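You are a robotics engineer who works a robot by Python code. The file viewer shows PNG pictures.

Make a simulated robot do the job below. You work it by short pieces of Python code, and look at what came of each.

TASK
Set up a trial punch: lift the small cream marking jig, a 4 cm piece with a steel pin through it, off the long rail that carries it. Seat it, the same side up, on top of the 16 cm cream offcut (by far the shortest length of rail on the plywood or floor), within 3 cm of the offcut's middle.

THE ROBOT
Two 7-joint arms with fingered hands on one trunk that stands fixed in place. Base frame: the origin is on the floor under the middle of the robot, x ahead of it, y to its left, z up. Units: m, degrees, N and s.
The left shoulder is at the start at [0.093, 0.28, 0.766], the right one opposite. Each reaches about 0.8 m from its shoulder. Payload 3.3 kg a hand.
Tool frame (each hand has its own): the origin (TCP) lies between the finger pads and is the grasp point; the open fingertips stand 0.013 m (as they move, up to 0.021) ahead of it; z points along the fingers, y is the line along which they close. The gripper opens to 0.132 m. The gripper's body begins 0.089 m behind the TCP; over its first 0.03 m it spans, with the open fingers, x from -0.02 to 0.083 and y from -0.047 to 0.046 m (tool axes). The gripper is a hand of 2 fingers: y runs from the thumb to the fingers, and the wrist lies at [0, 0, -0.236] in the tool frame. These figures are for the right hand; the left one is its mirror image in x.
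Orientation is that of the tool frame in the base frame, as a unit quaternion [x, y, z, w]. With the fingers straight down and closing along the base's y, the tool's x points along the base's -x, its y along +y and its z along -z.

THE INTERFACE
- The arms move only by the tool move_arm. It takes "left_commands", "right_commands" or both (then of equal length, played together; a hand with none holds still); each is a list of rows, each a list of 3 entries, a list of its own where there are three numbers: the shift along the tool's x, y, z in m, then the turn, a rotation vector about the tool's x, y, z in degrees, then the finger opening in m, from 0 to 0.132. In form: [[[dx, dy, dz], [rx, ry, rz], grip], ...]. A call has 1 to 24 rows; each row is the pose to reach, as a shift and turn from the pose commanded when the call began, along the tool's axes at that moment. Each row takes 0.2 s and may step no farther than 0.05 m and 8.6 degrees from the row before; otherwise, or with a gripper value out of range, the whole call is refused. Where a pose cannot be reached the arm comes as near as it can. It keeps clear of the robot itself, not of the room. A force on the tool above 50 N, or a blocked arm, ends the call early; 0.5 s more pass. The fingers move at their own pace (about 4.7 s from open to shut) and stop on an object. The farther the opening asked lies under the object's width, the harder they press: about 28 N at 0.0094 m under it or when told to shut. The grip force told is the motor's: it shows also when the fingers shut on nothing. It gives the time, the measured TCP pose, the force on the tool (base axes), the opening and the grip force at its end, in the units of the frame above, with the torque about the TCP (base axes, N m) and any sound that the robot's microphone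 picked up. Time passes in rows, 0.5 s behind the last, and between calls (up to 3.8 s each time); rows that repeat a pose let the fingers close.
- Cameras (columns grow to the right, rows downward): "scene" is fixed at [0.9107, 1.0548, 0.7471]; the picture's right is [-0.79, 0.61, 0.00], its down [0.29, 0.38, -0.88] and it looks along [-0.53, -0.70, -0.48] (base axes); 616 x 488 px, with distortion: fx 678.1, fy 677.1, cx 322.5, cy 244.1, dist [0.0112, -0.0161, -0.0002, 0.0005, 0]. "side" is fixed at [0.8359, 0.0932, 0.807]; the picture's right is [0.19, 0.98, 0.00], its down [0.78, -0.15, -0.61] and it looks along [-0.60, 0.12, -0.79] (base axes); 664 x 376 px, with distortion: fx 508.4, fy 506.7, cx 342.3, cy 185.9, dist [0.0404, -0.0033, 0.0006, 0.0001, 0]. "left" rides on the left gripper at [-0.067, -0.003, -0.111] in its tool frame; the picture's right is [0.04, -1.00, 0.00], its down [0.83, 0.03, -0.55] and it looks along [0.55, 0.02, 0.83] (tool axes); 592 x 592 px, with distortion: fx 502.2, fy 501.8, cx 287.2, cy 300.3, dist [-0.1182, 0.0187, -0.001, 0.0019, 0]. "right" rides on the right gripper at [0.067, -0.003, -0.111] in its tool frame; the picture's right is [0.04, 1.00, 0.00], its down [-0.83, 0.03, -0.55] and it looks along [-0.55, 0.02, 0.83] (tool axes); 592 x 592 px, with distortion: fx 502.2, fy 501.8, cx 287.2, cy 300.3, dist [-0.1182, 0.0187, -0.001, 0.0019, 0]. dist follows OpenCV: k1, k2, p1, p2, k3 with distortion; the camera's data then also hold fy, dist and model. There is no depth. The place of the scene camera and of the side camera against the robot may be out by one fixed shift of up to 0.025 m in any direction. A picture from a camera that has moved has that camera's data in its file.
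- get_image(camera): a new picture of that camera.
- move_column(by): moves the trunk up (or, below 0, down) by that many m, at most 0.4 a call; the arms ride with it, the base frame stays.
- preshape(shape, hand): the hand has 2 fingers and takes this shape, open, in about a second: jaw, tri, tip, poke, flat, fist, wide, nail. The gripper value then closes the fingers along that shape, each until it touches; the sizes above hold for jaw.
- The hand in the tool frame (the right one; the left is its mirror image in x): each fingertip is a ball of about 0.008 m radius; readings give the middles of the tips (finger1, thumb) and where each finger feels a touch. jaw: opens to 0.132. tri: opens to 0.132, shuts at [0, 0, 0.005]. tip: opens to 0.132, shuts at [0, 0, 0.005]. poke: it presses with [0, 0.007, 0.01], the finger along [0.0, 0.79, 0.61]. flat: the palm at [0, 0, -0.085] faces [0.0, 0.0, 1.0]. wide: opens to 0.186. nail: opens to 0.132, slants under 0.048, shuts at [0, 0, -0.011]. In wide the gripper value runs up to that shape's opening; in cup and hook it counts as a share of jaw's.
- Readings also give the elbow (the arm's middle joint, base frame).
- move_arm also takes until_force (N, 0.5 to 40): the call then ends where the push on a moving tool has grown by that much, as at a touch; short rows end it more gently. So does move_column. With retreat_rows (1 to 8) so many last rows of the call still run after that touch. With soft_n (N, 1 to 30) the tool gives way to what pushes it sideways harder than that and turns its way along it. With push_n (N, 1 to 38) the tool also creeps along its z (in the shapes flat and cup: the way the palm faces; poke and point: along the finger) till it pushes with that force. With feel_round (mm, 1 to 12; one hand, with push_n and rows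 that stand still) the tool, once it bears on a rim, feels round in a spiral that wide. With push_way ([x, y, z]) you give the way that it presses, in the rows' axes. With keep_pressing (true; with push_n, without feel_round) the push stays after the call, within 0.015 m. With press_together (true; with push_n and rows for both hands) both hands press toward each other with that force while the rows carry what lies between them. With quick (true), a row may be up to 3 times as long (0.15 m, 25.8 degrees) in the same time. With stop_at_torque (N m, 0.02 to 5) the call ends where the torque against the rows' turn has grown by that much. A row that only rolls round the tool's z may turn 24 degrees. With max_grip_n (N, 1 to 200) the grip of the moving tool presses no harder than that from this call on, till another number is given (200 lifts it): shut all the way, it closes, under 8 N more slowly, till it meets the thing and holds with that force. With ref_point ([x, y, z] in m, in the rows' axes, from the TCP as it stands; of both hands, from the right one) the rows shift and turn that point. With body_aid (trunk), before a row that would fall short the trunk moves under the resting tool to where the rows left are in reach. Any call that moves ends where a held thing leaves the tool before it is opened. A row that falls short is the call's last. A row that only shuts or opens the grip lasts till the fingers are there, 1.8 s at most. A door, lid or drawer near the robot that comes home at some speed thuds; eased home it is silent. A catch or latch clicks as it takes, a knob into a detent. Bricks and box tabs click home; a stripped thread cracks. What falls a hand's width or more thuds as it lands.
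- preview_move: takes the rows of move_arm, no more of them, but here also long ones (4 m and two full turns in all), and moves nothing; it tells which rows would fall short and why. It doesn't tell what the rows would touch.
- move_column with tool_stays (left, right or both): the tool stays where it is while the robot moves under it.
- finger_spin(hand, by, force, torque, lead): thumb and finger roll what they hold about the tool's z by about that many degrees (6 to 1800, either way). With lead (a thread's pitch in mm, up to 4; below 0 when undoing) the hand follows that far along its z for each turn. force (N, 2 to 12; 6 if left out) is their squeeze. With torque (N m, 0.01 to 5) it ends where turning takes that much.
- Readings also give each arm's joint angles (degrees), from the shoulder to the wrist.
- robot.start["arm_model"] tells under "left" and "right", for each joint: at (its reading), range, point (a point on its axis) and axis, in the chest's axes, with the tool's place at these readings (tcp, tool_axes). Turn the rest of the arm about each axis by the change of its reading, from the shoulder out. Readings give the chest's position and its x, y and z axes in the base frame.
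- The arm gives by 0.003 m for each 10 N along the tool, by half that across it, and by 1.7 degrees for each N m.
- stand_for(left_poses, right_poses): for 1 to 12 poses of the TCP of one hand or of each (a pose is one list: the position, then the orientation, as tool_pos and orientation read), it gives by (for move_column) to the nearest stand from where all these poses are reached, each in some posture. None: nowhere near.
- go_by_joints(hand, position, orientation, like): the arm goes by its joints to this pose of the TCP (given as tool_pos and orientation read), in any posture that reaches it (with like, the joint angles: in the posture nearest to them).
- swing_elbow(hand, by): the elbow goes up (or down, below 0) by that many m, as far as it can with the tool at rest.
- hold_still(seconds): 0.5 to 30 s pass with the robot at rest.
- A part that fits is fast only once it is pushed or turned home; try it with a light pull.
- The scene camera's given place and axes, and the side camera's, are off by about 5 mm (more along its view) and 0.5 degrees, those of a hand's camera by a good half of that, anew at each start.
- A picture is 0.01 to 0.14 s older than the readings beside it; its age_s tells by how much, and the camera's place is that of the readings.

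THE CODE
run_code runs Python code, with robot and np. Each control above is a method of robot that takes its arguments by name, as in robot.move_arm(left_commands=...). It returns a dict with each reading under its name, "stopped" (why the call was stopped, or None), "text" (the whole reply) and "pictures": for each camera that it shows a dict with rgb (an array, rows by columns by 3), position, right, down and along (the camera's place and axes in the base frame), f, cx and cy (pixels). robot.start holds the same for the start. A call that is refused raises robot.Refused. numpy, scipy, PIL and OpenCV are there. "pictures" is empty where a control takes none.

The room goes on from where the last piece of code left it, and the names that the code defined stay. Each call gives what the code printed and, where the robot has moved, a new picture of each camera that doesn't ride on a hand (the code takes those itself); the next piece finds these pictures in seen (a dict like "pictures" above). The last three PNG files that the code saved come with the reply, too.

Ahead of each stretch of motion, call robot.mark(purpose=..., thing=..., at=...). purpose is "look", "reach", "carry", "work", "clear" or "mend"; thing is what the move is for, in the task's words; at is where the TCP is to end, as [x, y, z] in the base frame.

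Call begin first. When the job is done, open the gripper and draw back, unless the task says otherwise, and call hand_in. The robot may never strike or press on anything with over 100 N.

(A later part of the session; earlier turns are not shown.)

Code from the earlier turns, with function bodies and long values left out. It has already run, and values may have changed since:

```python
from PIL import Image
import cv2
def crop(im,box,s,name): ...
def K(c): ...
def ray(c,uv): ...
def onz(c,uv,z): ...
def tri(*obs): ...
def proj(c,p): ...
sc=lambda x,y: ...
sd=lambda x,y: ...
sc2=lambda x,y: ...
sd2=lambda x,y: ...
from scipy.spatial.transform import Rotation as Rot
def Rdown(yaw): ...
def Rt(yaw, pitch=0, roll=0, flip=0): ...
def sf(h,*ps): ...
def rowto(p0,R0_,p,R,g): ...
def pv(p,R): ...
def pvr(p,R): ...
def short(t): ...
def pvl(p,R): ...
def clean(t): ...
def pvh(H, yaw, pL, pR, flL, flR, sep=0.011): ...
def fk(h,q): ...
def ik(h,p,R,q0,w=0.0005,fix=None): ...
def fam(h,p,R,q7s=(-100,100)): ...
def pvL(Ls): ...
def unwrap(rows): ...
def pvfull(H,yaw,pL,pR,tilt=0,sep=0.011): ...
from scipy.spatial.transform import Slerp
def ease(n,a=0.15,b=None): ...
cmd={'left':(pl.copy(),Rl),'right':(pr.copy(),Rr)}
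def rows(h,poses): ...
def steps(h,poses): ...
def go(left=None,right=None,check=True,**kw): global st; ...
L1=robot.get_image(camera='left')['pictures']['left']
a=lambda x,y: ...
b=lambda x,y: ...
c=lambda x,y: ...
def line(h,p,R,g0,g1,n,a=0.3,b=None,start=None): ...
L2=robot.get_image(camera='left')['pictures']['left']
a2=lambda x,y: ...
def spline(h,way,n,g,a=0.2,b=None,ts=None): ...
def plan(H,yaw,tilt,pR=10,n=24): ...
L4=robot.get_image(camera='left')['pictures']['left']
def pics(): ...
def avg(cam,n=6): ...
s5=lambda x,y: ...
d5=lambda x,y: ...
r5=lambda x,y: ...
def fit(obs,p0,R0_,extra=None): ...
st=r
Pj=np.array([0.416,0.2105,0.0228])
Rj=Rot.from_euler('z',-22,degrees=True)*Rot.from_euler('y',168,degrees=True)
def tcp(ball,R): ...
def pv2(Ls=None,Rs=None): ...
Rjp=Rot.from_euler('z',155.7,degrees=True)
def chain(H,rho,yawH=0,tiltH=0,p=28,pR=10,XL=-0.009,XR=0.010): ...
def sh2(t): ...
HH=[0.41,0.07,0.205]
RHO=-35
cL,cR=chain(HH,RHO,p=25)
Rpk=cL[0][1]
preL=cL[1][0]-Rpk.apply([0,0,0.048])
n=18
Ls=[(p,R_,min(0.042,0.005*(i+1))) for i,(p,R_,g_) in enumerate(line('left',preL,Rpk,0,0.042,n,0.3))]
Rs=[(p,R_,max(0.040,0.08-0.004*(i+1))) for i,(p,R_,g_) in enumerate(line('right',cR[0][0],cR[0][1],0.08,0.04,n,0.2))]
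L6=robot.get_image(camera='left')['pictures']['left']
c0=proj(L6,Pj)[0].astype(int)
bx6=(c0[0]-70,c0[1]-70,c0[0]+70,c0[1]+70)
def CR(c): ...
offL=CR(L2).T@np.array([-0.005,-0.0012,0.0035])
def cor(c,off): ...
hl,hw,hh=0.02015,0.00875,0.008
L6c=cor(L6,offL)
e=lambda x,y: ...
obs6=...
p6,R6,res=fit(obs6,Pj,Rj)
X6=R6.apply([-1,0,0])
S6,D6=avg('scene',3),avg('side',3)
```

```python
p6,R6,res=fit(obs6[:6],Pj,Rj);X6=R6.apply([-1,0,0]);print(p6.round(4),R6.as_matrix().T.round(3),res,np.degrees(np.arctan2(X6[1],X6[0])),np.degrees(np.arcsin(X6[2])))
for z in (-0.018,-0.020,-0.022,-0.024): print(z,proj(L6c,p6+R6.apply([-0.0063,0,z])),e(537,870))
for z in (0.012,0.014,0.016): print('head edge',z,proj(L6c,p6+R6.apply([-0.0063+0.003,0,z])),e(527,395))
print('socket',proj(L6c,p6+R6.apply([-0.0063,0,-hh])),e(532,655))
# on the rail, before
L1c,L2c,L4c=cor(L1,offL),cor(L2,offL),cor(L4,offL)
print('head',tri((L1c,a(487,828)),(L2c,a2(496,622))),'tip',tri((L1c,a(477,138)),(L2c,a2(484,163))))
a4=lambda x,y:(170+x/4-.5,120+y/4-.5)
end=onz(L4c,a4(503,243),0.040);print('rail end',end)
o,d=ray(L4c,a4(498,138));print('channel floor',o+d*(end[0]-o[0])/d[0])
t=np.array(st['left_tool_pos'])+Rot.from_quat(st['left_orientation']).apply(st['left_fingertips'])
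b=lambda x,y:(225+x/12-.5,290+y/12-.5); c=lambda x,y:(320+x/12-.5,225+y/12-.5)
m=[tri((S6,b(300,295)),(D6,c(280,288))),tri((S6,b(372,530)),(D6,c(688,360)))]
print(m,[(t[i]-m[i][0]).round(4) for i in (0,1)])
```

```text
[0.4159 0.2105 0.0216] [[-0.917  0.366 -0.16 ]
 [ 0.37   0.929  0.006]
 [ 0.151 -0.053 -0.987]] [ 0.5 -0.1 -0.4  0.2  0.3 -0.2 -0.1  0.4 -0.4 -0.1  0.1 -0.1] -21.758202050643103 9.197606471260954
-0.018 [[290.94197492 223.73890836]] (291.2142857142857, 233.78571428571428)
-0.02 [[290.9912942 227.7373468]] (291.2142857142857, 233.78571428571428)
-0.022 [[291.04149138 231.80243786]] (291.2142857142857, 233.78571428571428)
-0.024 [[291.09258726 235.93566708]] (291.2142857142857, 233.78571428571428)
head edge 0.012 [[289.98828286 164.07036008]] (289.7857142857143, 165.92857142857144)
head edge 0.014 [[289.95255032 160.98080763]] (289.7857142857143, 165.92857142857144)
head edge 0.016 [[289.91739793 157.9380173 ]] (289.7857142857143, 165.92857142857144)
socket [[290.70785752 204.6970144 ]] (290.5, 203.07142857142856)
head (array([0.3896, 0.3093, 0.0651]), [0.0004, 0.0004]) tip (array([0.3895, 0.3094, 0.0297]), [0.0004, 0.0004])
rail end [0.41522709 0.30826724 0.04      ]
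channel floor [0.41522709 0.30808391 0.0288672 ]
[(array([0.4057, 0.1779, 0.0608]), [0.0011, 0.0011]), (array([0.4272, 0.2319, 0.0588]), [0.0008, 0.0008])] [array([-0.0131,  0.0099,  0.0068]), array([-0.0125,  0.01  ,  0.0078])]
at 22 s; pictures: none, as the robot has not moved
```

```python
Pj=p6+[0,-0.0003,0];Rj=R6
ball=Pj+Rj.apply([0.011,0,-0.0012]);g=tcp(ball,Rpk);print(ball,g)
gc=g+[0.0005,0,0.0004]
robot.mark(purpose='mend',thing='small cream marking jig',at=g.tolist())
r=go(left=line('left',gc,Rpk,0.042,0.030,7,0.25,0.5))
L7=robot.get_image(camera='left')['pictures']['left'];crop(L7['rgb'],(170,170,420,400),4,'a.png')
S7,D7=avg('scene',2),avg('side',2)
crop(S7['rgb'],(220,305,290,370),13,'b.png');crop(D7['rgb'],(320,230,400,300),12,'c.png')
```

```text
[0.40562861 0.21433195 0.02099633] [0.40359101 0.21515519 0.02570913]
left err [-0.0009 -0.001  -0.0002] [-0.09 -0.17 -0.1 ]
None
time_s: 23.4
left_tool_pos: [0.4032, 0.2142, 0.0259]
left_orientation: [0.958, -0.187, 0.214, 0.042]
left_contact_force: [-0.1, 0.6, -0.1]
left_ft_torque: [0.01, 0.0, -0.02]
left_width: 0.0287
left_grasp_force: 0.1
left_shape: jaw
left_fingertips: [[-0.0003, 0.0223, 0.0052], [-0.0007, -0.0229, 0.0052]]
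left_joint angles: [20.3, 2.4, -8.6, 60.1, -8.1, -29.6, -97.3]
left_elbow: [0.108, 0.2861, 0.4178]
right_tool_pos: [0.3912, 0.0064, 0.2153]
right_orientation: [0.268, 0.691, 0.653, -0.153]
right_contact_force: [0.3, 0.8, 1.0]
right_ft_torque: [0.02, -0.01, -0.01]
right_width: 0.0388
right_grasp_force: 0.0
right_shape: jaw
right_fingertips: [[-0.0003, 0.0278, 0.0046], [0.0001, -0.029, 0.005]]
right_joint angles: [51.6, 7.3, -55.7, 25.7, -51.1, 50.6, 16.5]
right_elbow: [0.2526, -0.2948, 0.4543]
left joints allow a turn about the tool's z of: [200.0, -30.0]
trunk travel left (down, up): [-0.001, 0.76]
chest position: [0.0924, 0.0006, 0.7195]
chest axes: [[0.9022, -0.0001, -0.4314], [0.0, 1.0, -0.0001], [0.4314, 0.0001, 0.9022]]
at 23 s; pictures: scene, side, a.png, b.png, c.png
```

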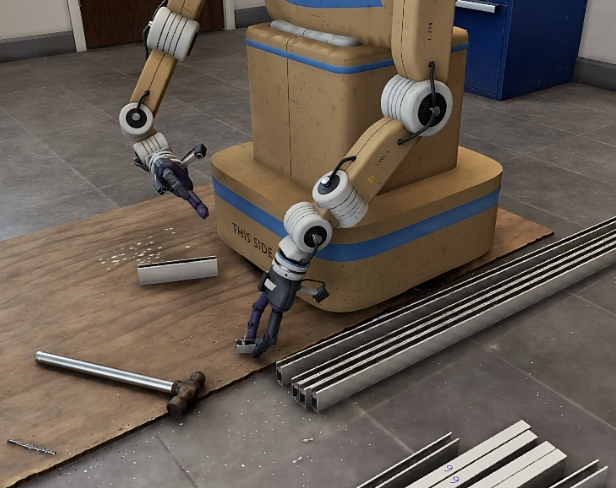

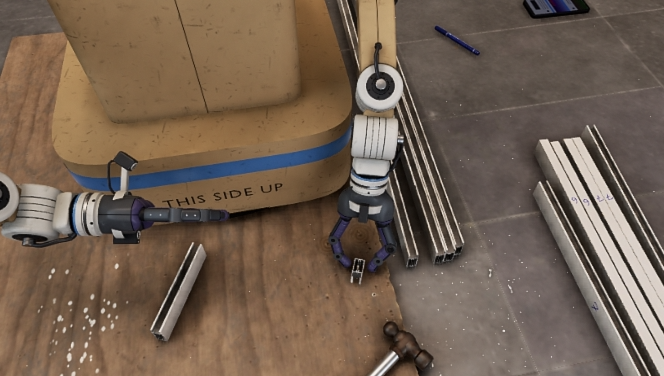

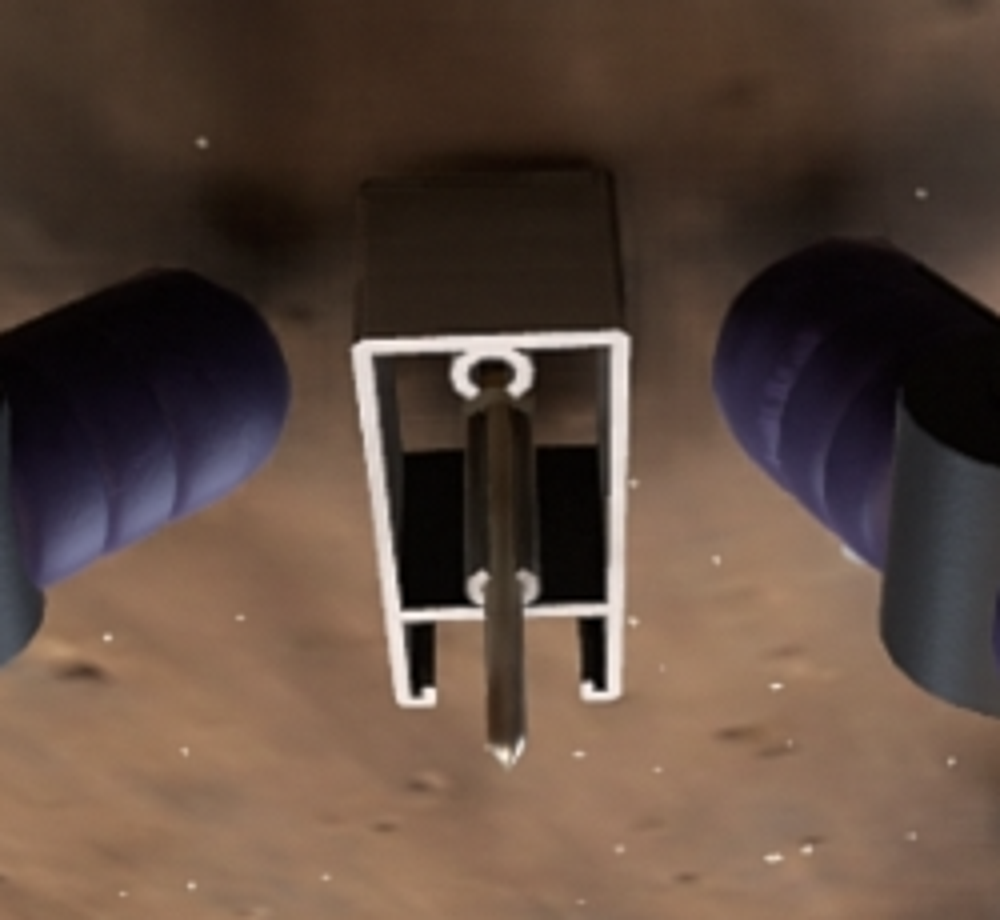

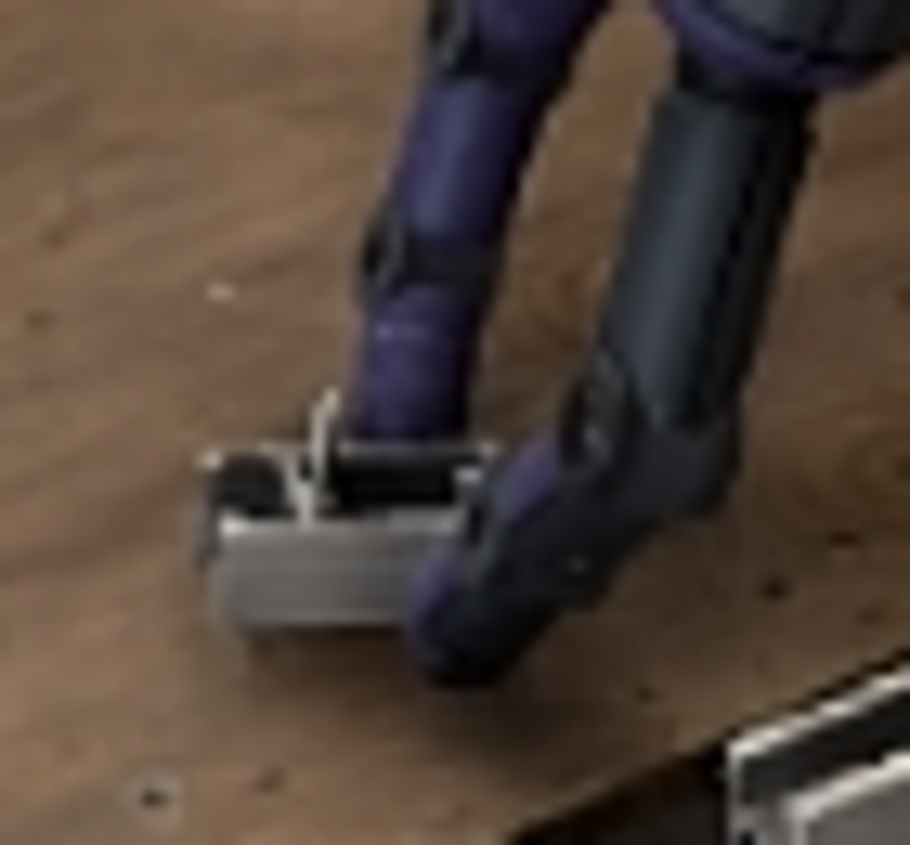

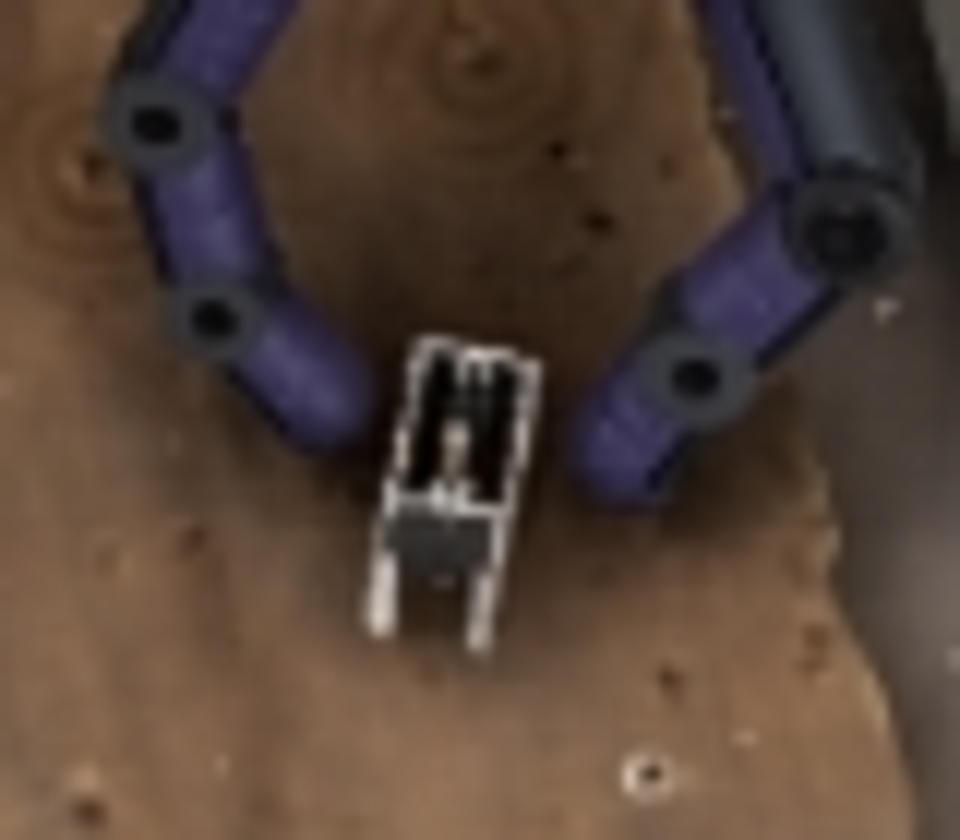

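```python
robot.mark(purpose='mend',thing='small cream marking jig',at=gc.tolist())
r=robot.move_arm(left_commands=rows('left',[(gc,Rpk,0.0)]),max_grip_n=10);st=r
print({k:r.get(k) for k in ('stopped','left_width','left_grasp_force','left_fingertips','left_touch','left_contact_force')})
L8=robot.get_image(camera='left')['pictures']['left'];crop(L8['rgb'],(170,170,420,400),4,'a.png')
if r['left_width']>0.011 and r['left_grasp_force']>6:
    up=gc+[0,0,0.025]
    robot.mark(purpose='mend',thing='small cream marking jig',at=up.tolist())
    r=go(left=line('left',up,Rpk,0,0,4,0.5,0.2))
    L9=robot.get_image(camera='left')['pictures']['left'];crop(L9['rgb'],(170,170,420,400),4,'b.png')
    crop(avg('scene',2)['rgb'],(215,295,285,360),13,'c.png')
```

```text
{'stopped': None, 'left_width': 0.0138, 'left_grasp_force': 9.8, 'left_fingertips': [[0.0004, 0.0144, 0.005], [-0.0002, -0.0138, 0.0046]], 'left_touch': [[0.0003, 0.0105, 0.0053], [-0.0002, -0.0076, 0.0055]], 'left_contact_force': [0.8, 0.2, -0.3]}
left err [-0.0011 -0.0015 -0.0012] [-0.07 -0.06 -0.1 ]
None
time_s: 25.9
left_tool_pos: [0.403, 0.2137, 0.0499]
left_orientation: [0.958, -0.187, 0.213, 0.042]
left_contact_force: [-0.4, -0.5, 0.4]
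left_ft_torque: [0.01, 0.0, 0.0]
left_width: 0.0132
left_grasp_force: 10.2
left_shape: jaw
left_fingertips: [[0.0004, 0.0144, 0.005], [-0.0002, -0.0138, 0.0046]]
left_touch: [[-0.0005, 0.0095, 0.0046], [0.0001, -0.0081, 0.0056]]
left_joint angles: [16.7, 3.2, -8.6, 70.2, -8.9, -36.0, -95.8]
left_elbow: [0.0926, 0.293, 0.4198]
right_tool_pos: [0.3911, 0.0064, 0.2153]
right_orientation: [0.268, 0.691, 0.653, -0.153]
right_contact_force: [0.3, -0.6, 0.4]
right_ft_torque: [-0.02, -0.01, 0.05]
right_width: 0.0388
right_grasp_force: 0.0
right_shape: jaw
right_fingertips: [[-0.0003, 0.0278, 0.0046], [0.0001, -0.029, 0.005]]
right_joint angles: [51.6, 7.3, -55.7, 25.7, -51.1, 50.6, 16.6]
right_elbow: [0.2526, -0.2948, 0.4543]
left joints allow a turn about the tool's z of: [200.0, -30.0]
trunk travel left (down, up): [-0.001, 0.76]
chest position: [0.0923, 0.0006, 0.7195]
chest axes: [[0.9022, -0.0001, -0.4313], [0.0, 1.0, -0.0001], [0.4313, 0.0001, 0.9022]]
at 26 s; pictures: scene, side, a.png, b.png, c.png
```

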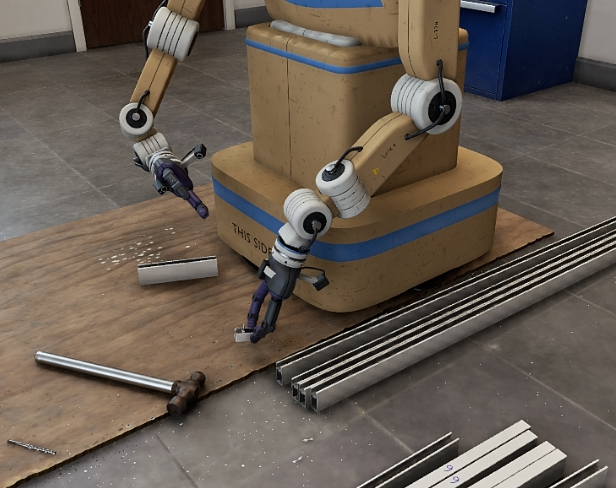

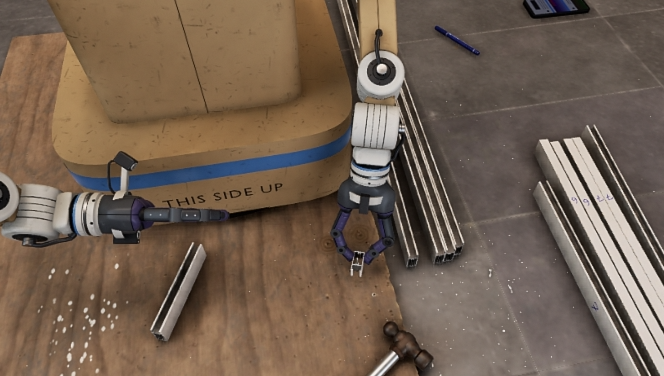

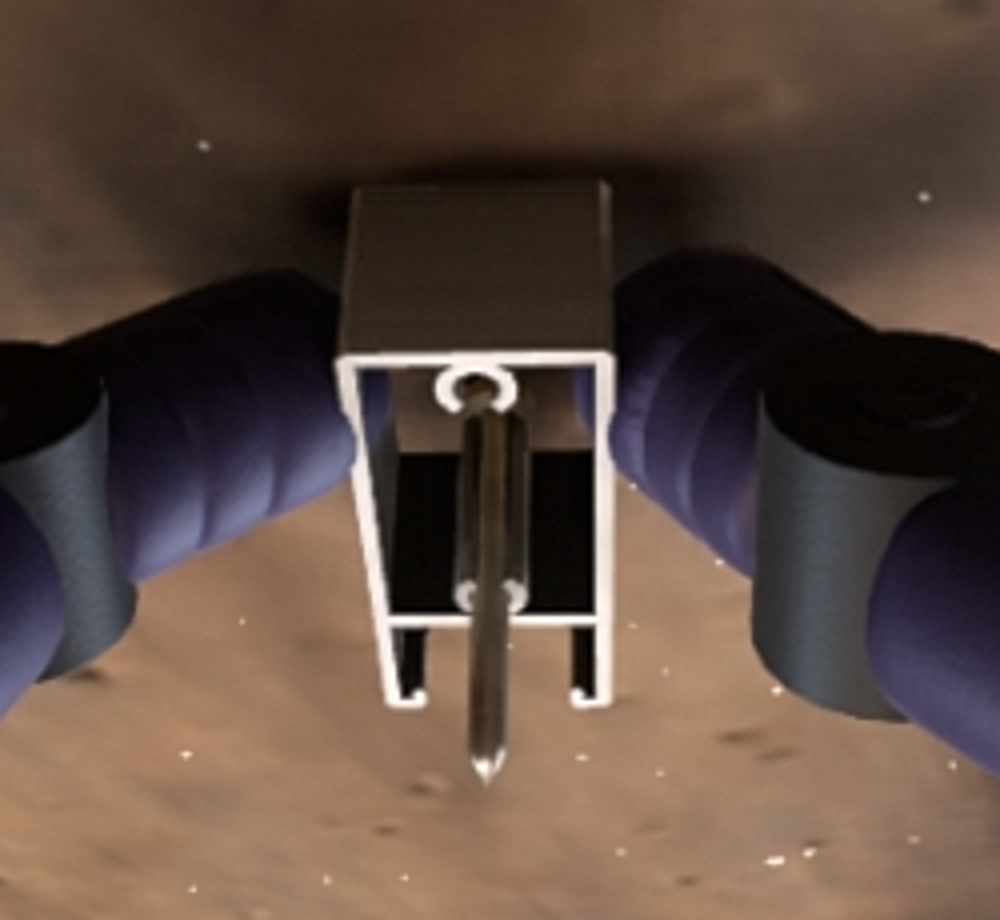

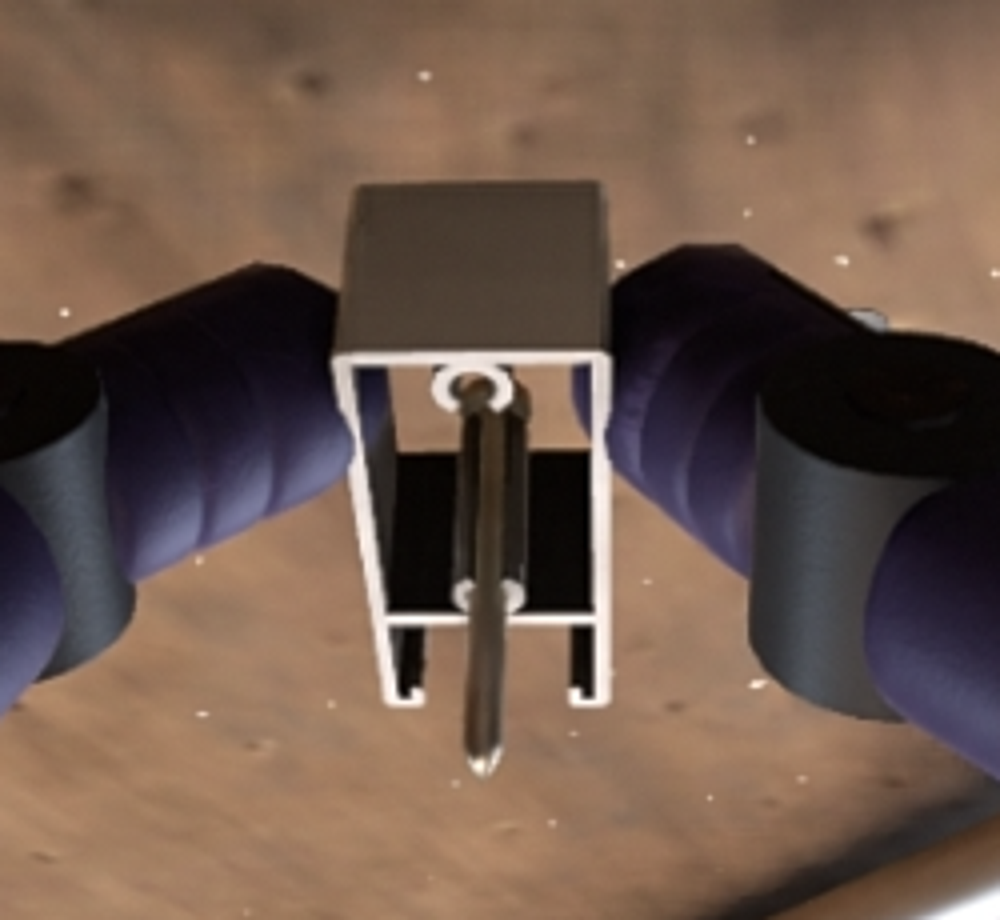

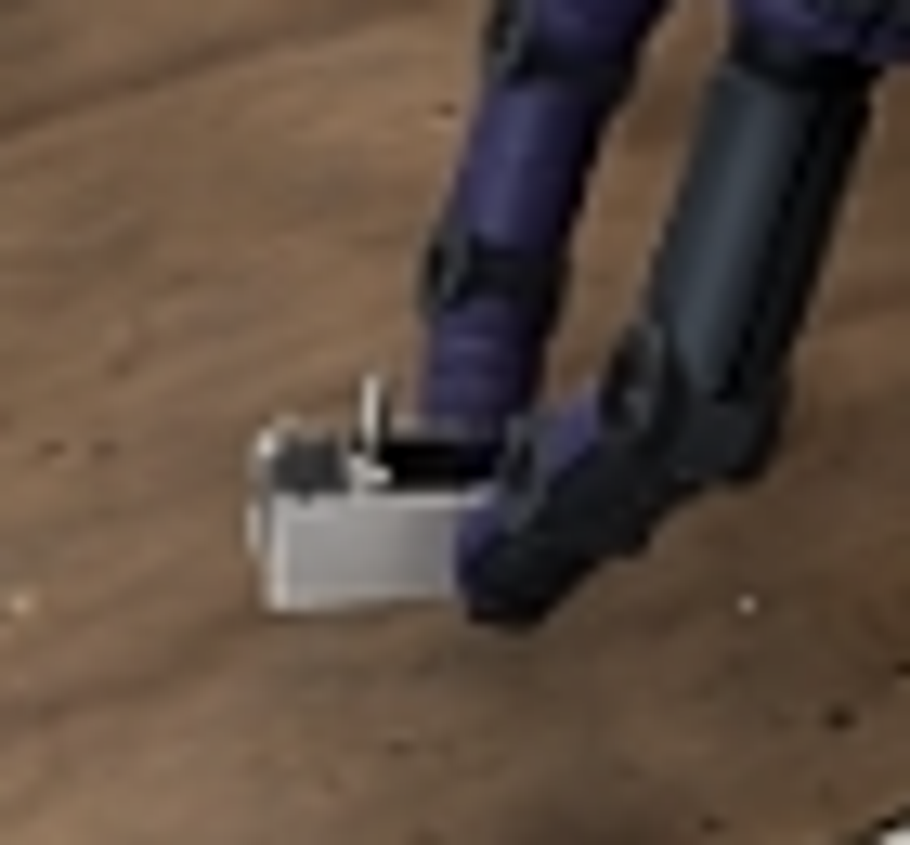

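```python
L9c=cor(L9,offL)
obs9=[(L9c,(hl,-hw,-hh),a2(331,352)),(L9c,(hl,hw,-hh),a2(612,351)),(L9c,(-hl,-hw,-hh),a2(385,705)),(L9c,(-hl,hw,-hh),a2(609,704)),(L9c,(hl,-hw,hh),a2(352,185)),(L9c,(hl,hw,hh),a2(607,181))]
p9,R9,res=fit(obs9,Pj+[0,0,0.025],Rj);print(p9.round(4),R9.as_matrix().T.round(3),res)
def meas(h,s=None):
    s=s or st; return np.array(s[h+'_tool_pos']),Rot.from_quat(s[h+'_orientation'])
pm,Rm=meas('left')
jp,jR=Rm.inv().apply(p9-pm),Rm.inv()*R9
print('balls in jig frame',(R9.inv().apply(pm+Rm.apply(st['left_fingertips'])-p9)*1000).round(1))
print('tool axes in jig',(R9.inv()*Rm).as_matrix().T.round(3))
for z in (-0.020,-0.022,-0.024): print(z,proj(L9c,p9+R9.apply([-0.0063,0,z])),a2(483,778))
```

```text
[0.4134 0.2093 0.0455] [[-0.924  0.36  -0.129]
 [ 0.357  0.933  0.043]
 [ 0.135 -0.006 -0.991]] [ 0.5  0.4 -0.5 -0.1  0.2 -0.  -0.3  0.3 -0.1 -0.3  0.1 -0.3]
balls in jig frame [[  8.9 -14.1  -1.8]
 [  9.2  14.1  -0.7]]
tool axes in jig [[-0.953  0.    -0.304]
 [ 0.014 -0.999 -0.046]
 [-0.304 -0.048  0.951]]
-0.02 [[290.50986811 354.33555479]] (290.25, 364.0)
-0.022 [[290.29357041 360.45138591]] (290.25, 364.0)
-0.024 [[290.07369717 366.67119827]] (290.25, 364.0)
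at 26 s; pictures: none, as the robot has not moved
```

```python
H=np.array(HH);Z=np.array([0,-1,0.]);X=np.array([-np.cos(np.radians(RHO)),0,-np.sin(np.radians(RHO))])
RH=Rot.from_matrix(np.stack([X,np.cross(Z,X),Z],1))
RL=RH*jR.inv();A=H-RL.apply(jp)
p0,R0_=cmd['left'];sl=Slerp([0,1],Rot.concatenate([R0_,RL]))
mid=(p0+(A-p0)*0.45,sl(0.45))
L_a=line('left',*mid,0,0,11,0.3);L_b=line('left',A,RL,0,0,13,0.3,start=mid)
print(steps('left',L_a+L_b),pv2(L_a+L_b))
def slip(c0,c1,box=(262,325,322,350)):
    g0,g1=[cv2.cvtColor(c['rgb'],cv2.COLOR_RGB2GRAY) for c in (c0,c1)]
    return None
robot.mark(purpose='carry',thing='small cream marking jig',at=A.tolist())
r=go(left=L_a)
L10=robot.get_image(camera='left')['pictures']['left'];crop(L10['rgb'],(170,170,420,400),4,'b.png')
```

```text
(np.float64(0.012800784662204908), np.float64(6.402468721426932)) every row is in reach
left err [ 0.0003 -0.0013 -0.0024] [0.15 0.09 0.03]
None
time_s: 28.4
left_tool_pos: [0.403, 0.1511, 0.1205]
left_orientation: [0.931, 0.047, 0.079, 0.353]
left_contact_force: [-0.2, -0.2, -0.5]
left_ft_torque: [0.01, -0.03, 0.01]
left_width: 0.0132
left_grasp_force: 10.1
left_shape: jaw
left_fingertips: [[0.0004, 0.0144, 0.005], [-0.0002, -0.0138, 0.0046]]
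left_touch: [[0.0002, 0.0103, 0.0051], [0.0003, -0.0077, 0.0047]]
left_joint angles: [31.2, -3.2, 31.2, 57.3, -67.6, -51.7, -56.4]
left_elbow: [0.161, 0.2788, 0.4244]
right_tool_pos: [0.3912, 0.0064, 0.2152]
right_orientation: [0.268, 0.691, 0.653, -0.153]
right_contact_force: [-0.5, -0.4, 0.2]
right_ft_torque: [0.01, 0.0, 0.03]
right_width: 0.0388
right_grasp_force: 0.1
right_shape: jaw
right_fingertips: [[-0.0003, 0.0278, 0.0046], [0.0001, -0.029, 0.005]]
right_joint angles: [51.7, 7.2, -55.9, 25.6, -50.9, 50.8, 16.7]
right_elbow: [0.2519, -0.2949, 0.4577]
left joints allow a turn about the tool's z of: [230.0, -70.0]
trunk travel left (down, up): [-0.001, 0.76]
chest position: [0.0925, 0.0006, 0.7197]
chest axes: [[0.9022, -0.0001, -0.4312], [0.0, 1.0, -0.0002], [0.4312, 0.0002, 0.9022]]
at 28 s; pictures: scene, side, b.png
```

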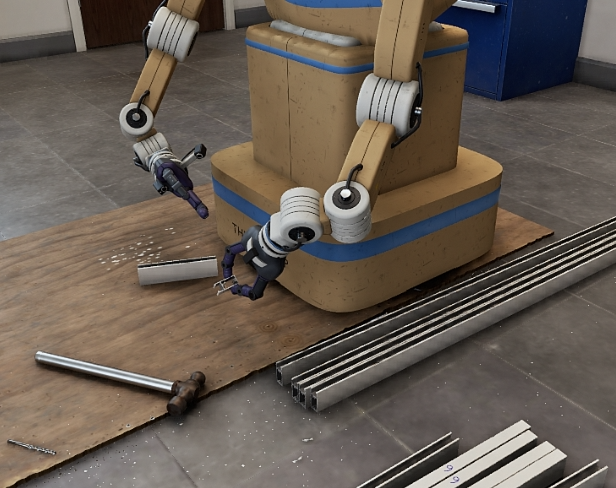

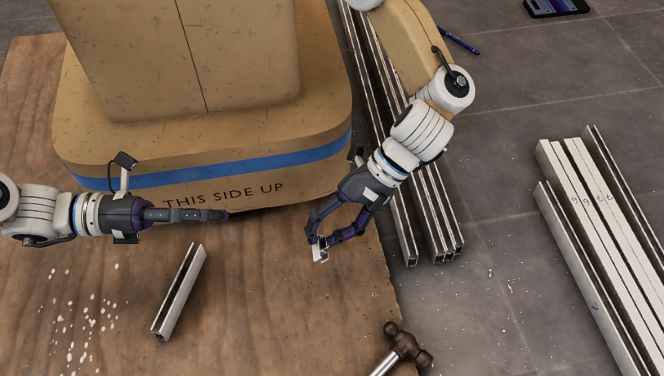

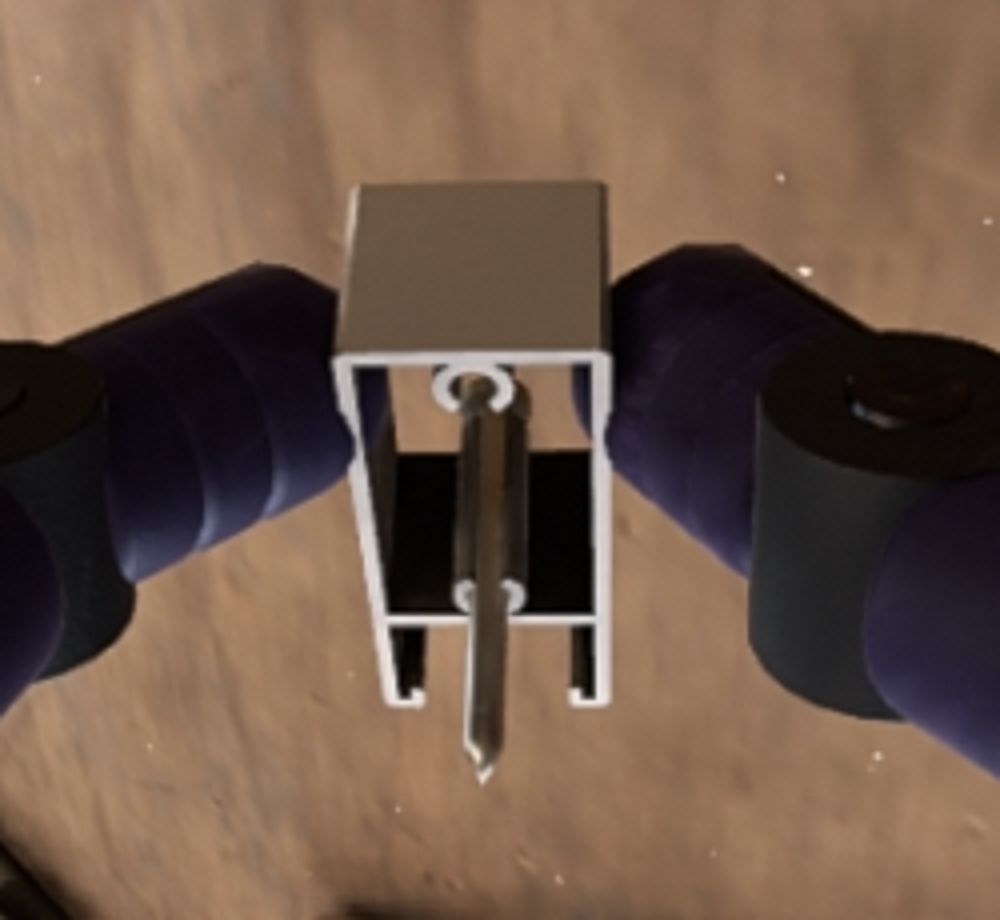

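```python
robot.mark(purpose='carry',thing='small cream marking jig',at=A.tolist())
r=go(left=L_b)
Q=pics()
crop(Q['left']['rgb'],(120,100,470,420),3,'a.png');crop(Q['right']['rgb'],(150,60,430,340),3.5,'b.png')
crop(Q['side']['rgb'],(190,170,340,270),7,'c.png')
```

```text
left err [-0.0004 -0.0008 -0.0022] [ 0.05 -0.17 -0.07]
None
time_s: 31.3
left_tool_pos: [0.4006, 0.075, 0.2085]
left_orientation: [0.684, 0.315, -0.098, 0.65]
left_contact_force: [0.5, 0.5, 0.2]
left_ft_torque: [0.02, 0.02, 0.01]
left_width: 0.0132
left_grasp_force: 10.2
left_shape: jaw
left_fingertips: [[0.0004, 0.0144, 0.005], [-0.0002, -0.0138, 0.0046]]
left_touch: [[-0.0002, 0.0088, 0.0054], [0.0001, -0.0086, 0.005]]
left_joint angles: [43.8, 2.0, 82.6, 2.7, -67.8, -68.5, -58.2]
left_elbow: [0.2032, 0.3187, 0.4358]
right_tool_pos: [0.3913, 0.0064, 0.2153]
right_orientation: [0.268, 0.691, 0.653, -0.153]
right_contact_force: [0.1, 0.5, -0.3]
right_ft_torque: [-0.05, 0.02, -0.02]
right_width: 0.0388
right_grasp_force: 0.0
right_shape: jaw
right_fingertips: [[-0.0003, 0.0278, 0.0046], [0.0001, -0.029, 0.005]]
right_joint angles: [51.6, 7.3, -55.7, 25.7, -51.1, 50.7, 16.5]
right_elbow: [0.2519, -0.2949, 0.4577]
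left joints allow a turn about the tool's z of: [110.0, -230.0]
trunk travel left (down, up): [-0.001, 0.76]
chest position: [0.0926, 0.0006, 0.7195]
chest axes: [[0.9021, -0.0001, -0.4315], [0.0, 1.0, -0.0002], [0.4315, 0.0002, 0.9021]]
at 31 s; pictures: scene, side, a.png, b.png, c.png
```

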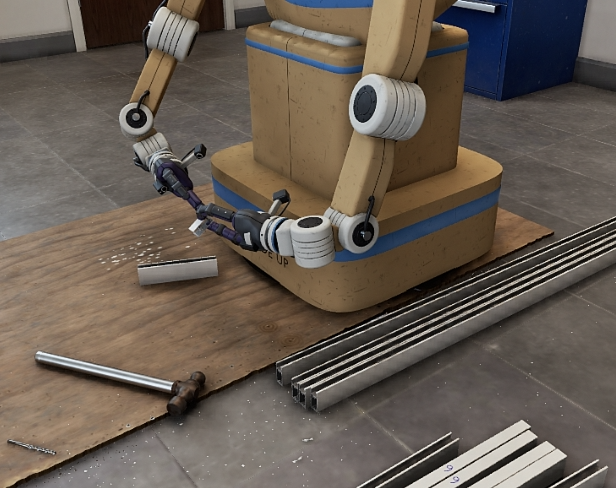

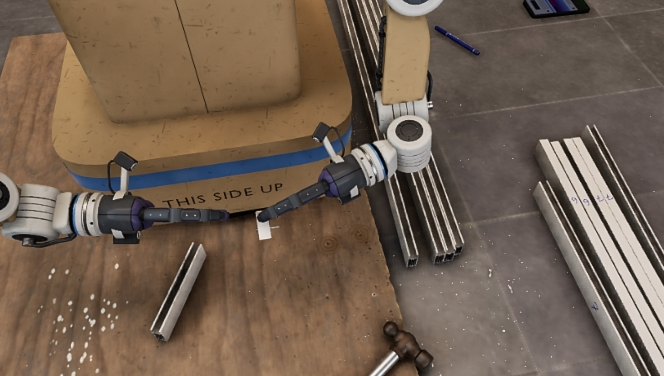

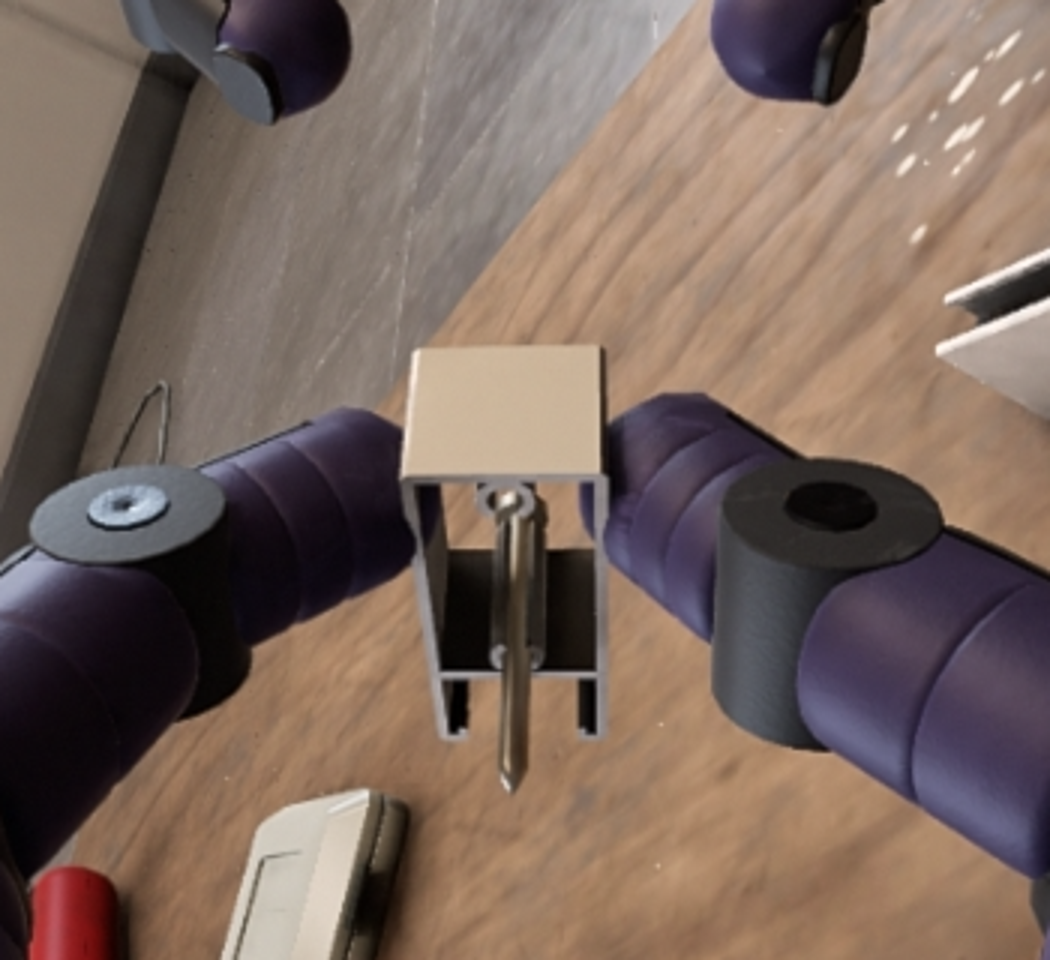

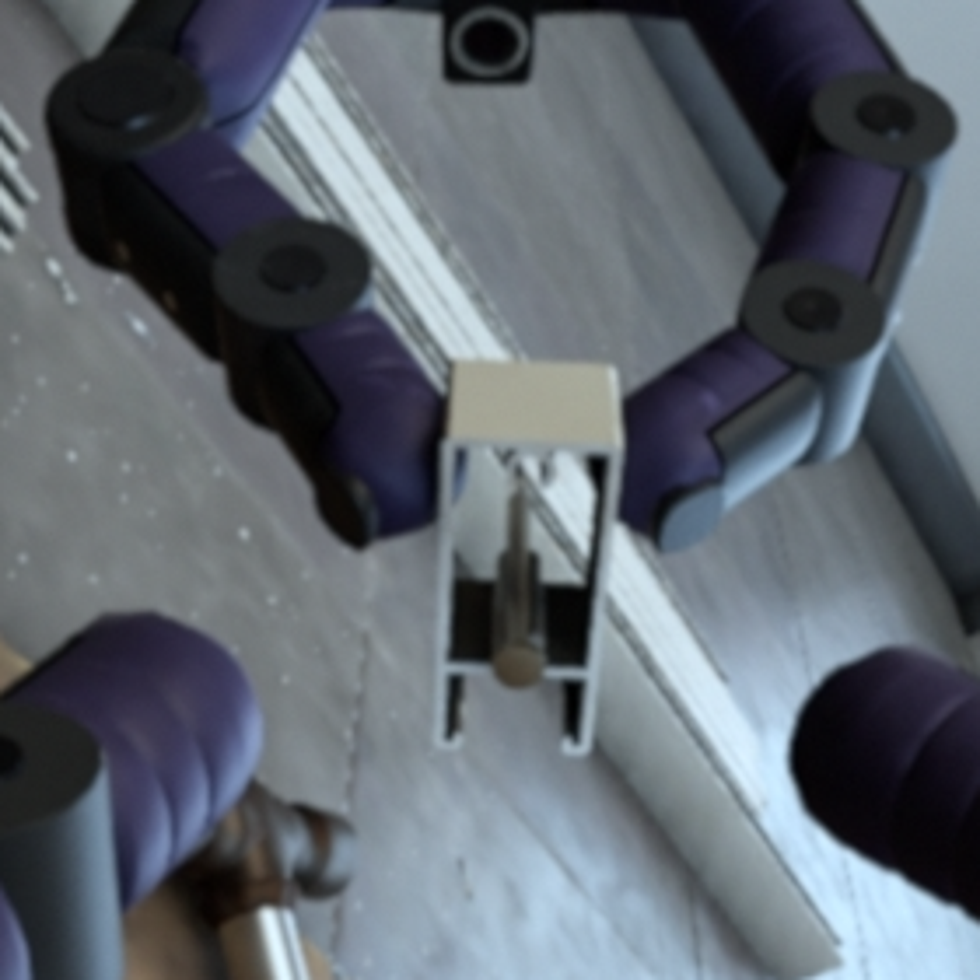

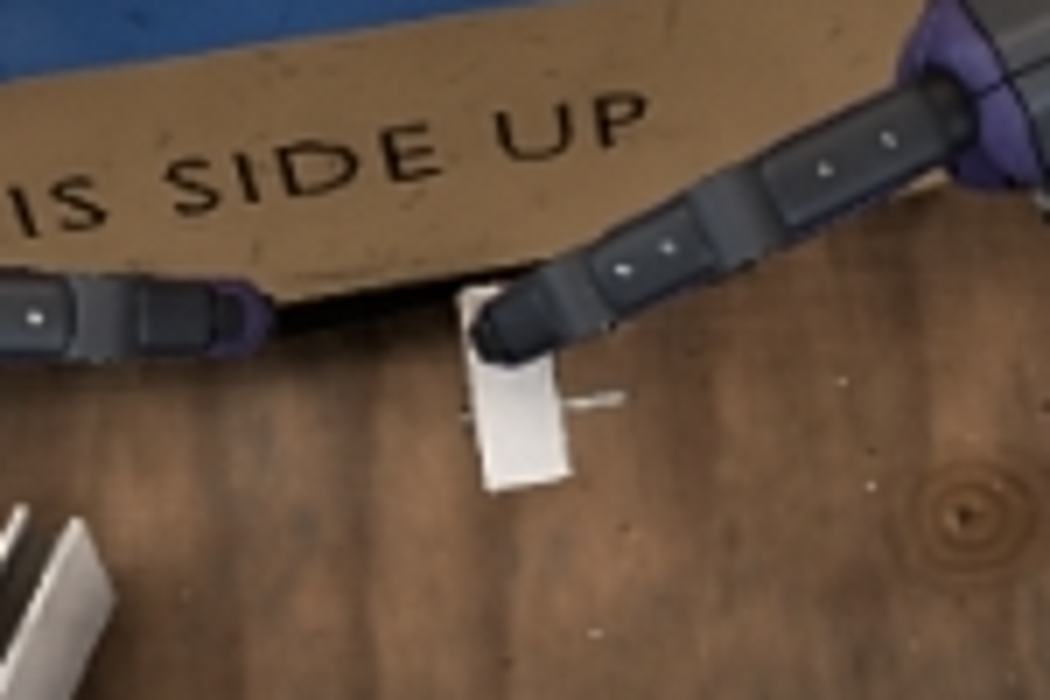

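```python
pm,Rm=meas('left');pJ,RJ=pm+Rm.apply(jp),Rm*jR
f=lambda x,y:(150+x/3.5-.5,60+y/3.5-.5);Rc=Q['right']
obsR=[(Rc,(hl,hw,hh),f(443,438)),(Rc,(hl,-hw,hh),f(623,444)),(Rc,(-hl,hw,hh),f(434,750)),(Rc,(-hl,-hw,hh),f(589,756)),(Rc,(hl,hw,-hh),f(453,361)),(Rc,(hl,-hw,-hh),f(617,365))]
pq,Rq,res=fit(obsR,pJ,RJ);print('by left',pJ.round(4),'by right cam',pq.round(4),(RJ.inv()*Rq).as_rotvec(degrees=True).round(1),res)
offR=CR(Rc).T@(pJ-pq);print('offR',offR.round(4))
RO=Rt(-24.3,10);TR=Rjp.inv()*RO
RR=RJ*TR;B=tcp(pJ+RJ.apply([-0.0095,0,0.0006]),RR)
errR=meas('right')[0]-cmd['right'][0];Bc=B-errR*0.8;print(B,errR)
robot.mark(purpose='reach',thing='small cream marking jig',at=B.tolist())
p0=cmd['right'][0]
Rs=spline('right',[(Bc-RR.apply([0,0,0.022]),RR),(Bc,RR)],9,lambda i:max(0.030,0.04-0.002*(i+1)),0.25,0.45,[0,0.62,1])
r=go(right=Rs)
Q2=pics()
crop(Q2['left']['rgb'],(120,100,470,420),3,'a.png');crop(Q2['right']['rgb'],(150,100,430,380),3.5,'b.png')
crop(Q2['side']['rgb'],(220,190,310,260),11,'c.png')
pm,Rm=meas('left');pJ,RJ=pm+Rm.apply(jp),Rm*jR
pm,Rm=meas('right');print('right balls in jig',(RJ.inv().apply(pm+Rm.apply(st['right_fingertips'])-pJ)*1000).round(1))
```

```text
by left [0.4096 0.0692 0.2029] by right cam [0.4155 0.0668 0.2072] [-0.9  0.   0. ] [ 0.4 -0.4 -0.2  0.4  0.3 -0.2  0.1  0.2 -0.7 -0.6  0.   0.6]
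offR [-0.0068 -0.0036  0.    ]
[0.41667859 0.06346268 0.19795202] [-0.00123415  0.00060947 -0.00192972]
NOT RUN right hand would fall short: row 6, 7, 8, 9 (row 6: the arm is stretched; short by 0.009 m and 0.0 degrees; no clear posture reaches the last pose from here; it does with the tool turned by [-15.0, 2.0, -3.0] degrees about the base axes; with body_aid the robot looks for a place from which the rows are in reach)
right fingertips at the last pose, as now bent (base frame): [[0.433, 0.068, 0.221], [0.4, 0.068, 0.174]]
right balls in jig [[ 21.1 -27.6  58.2]
 [ 21.3  29.2  58. ]]
at 31 s; pictures: scene, side, a.png, b.png, c.png
```

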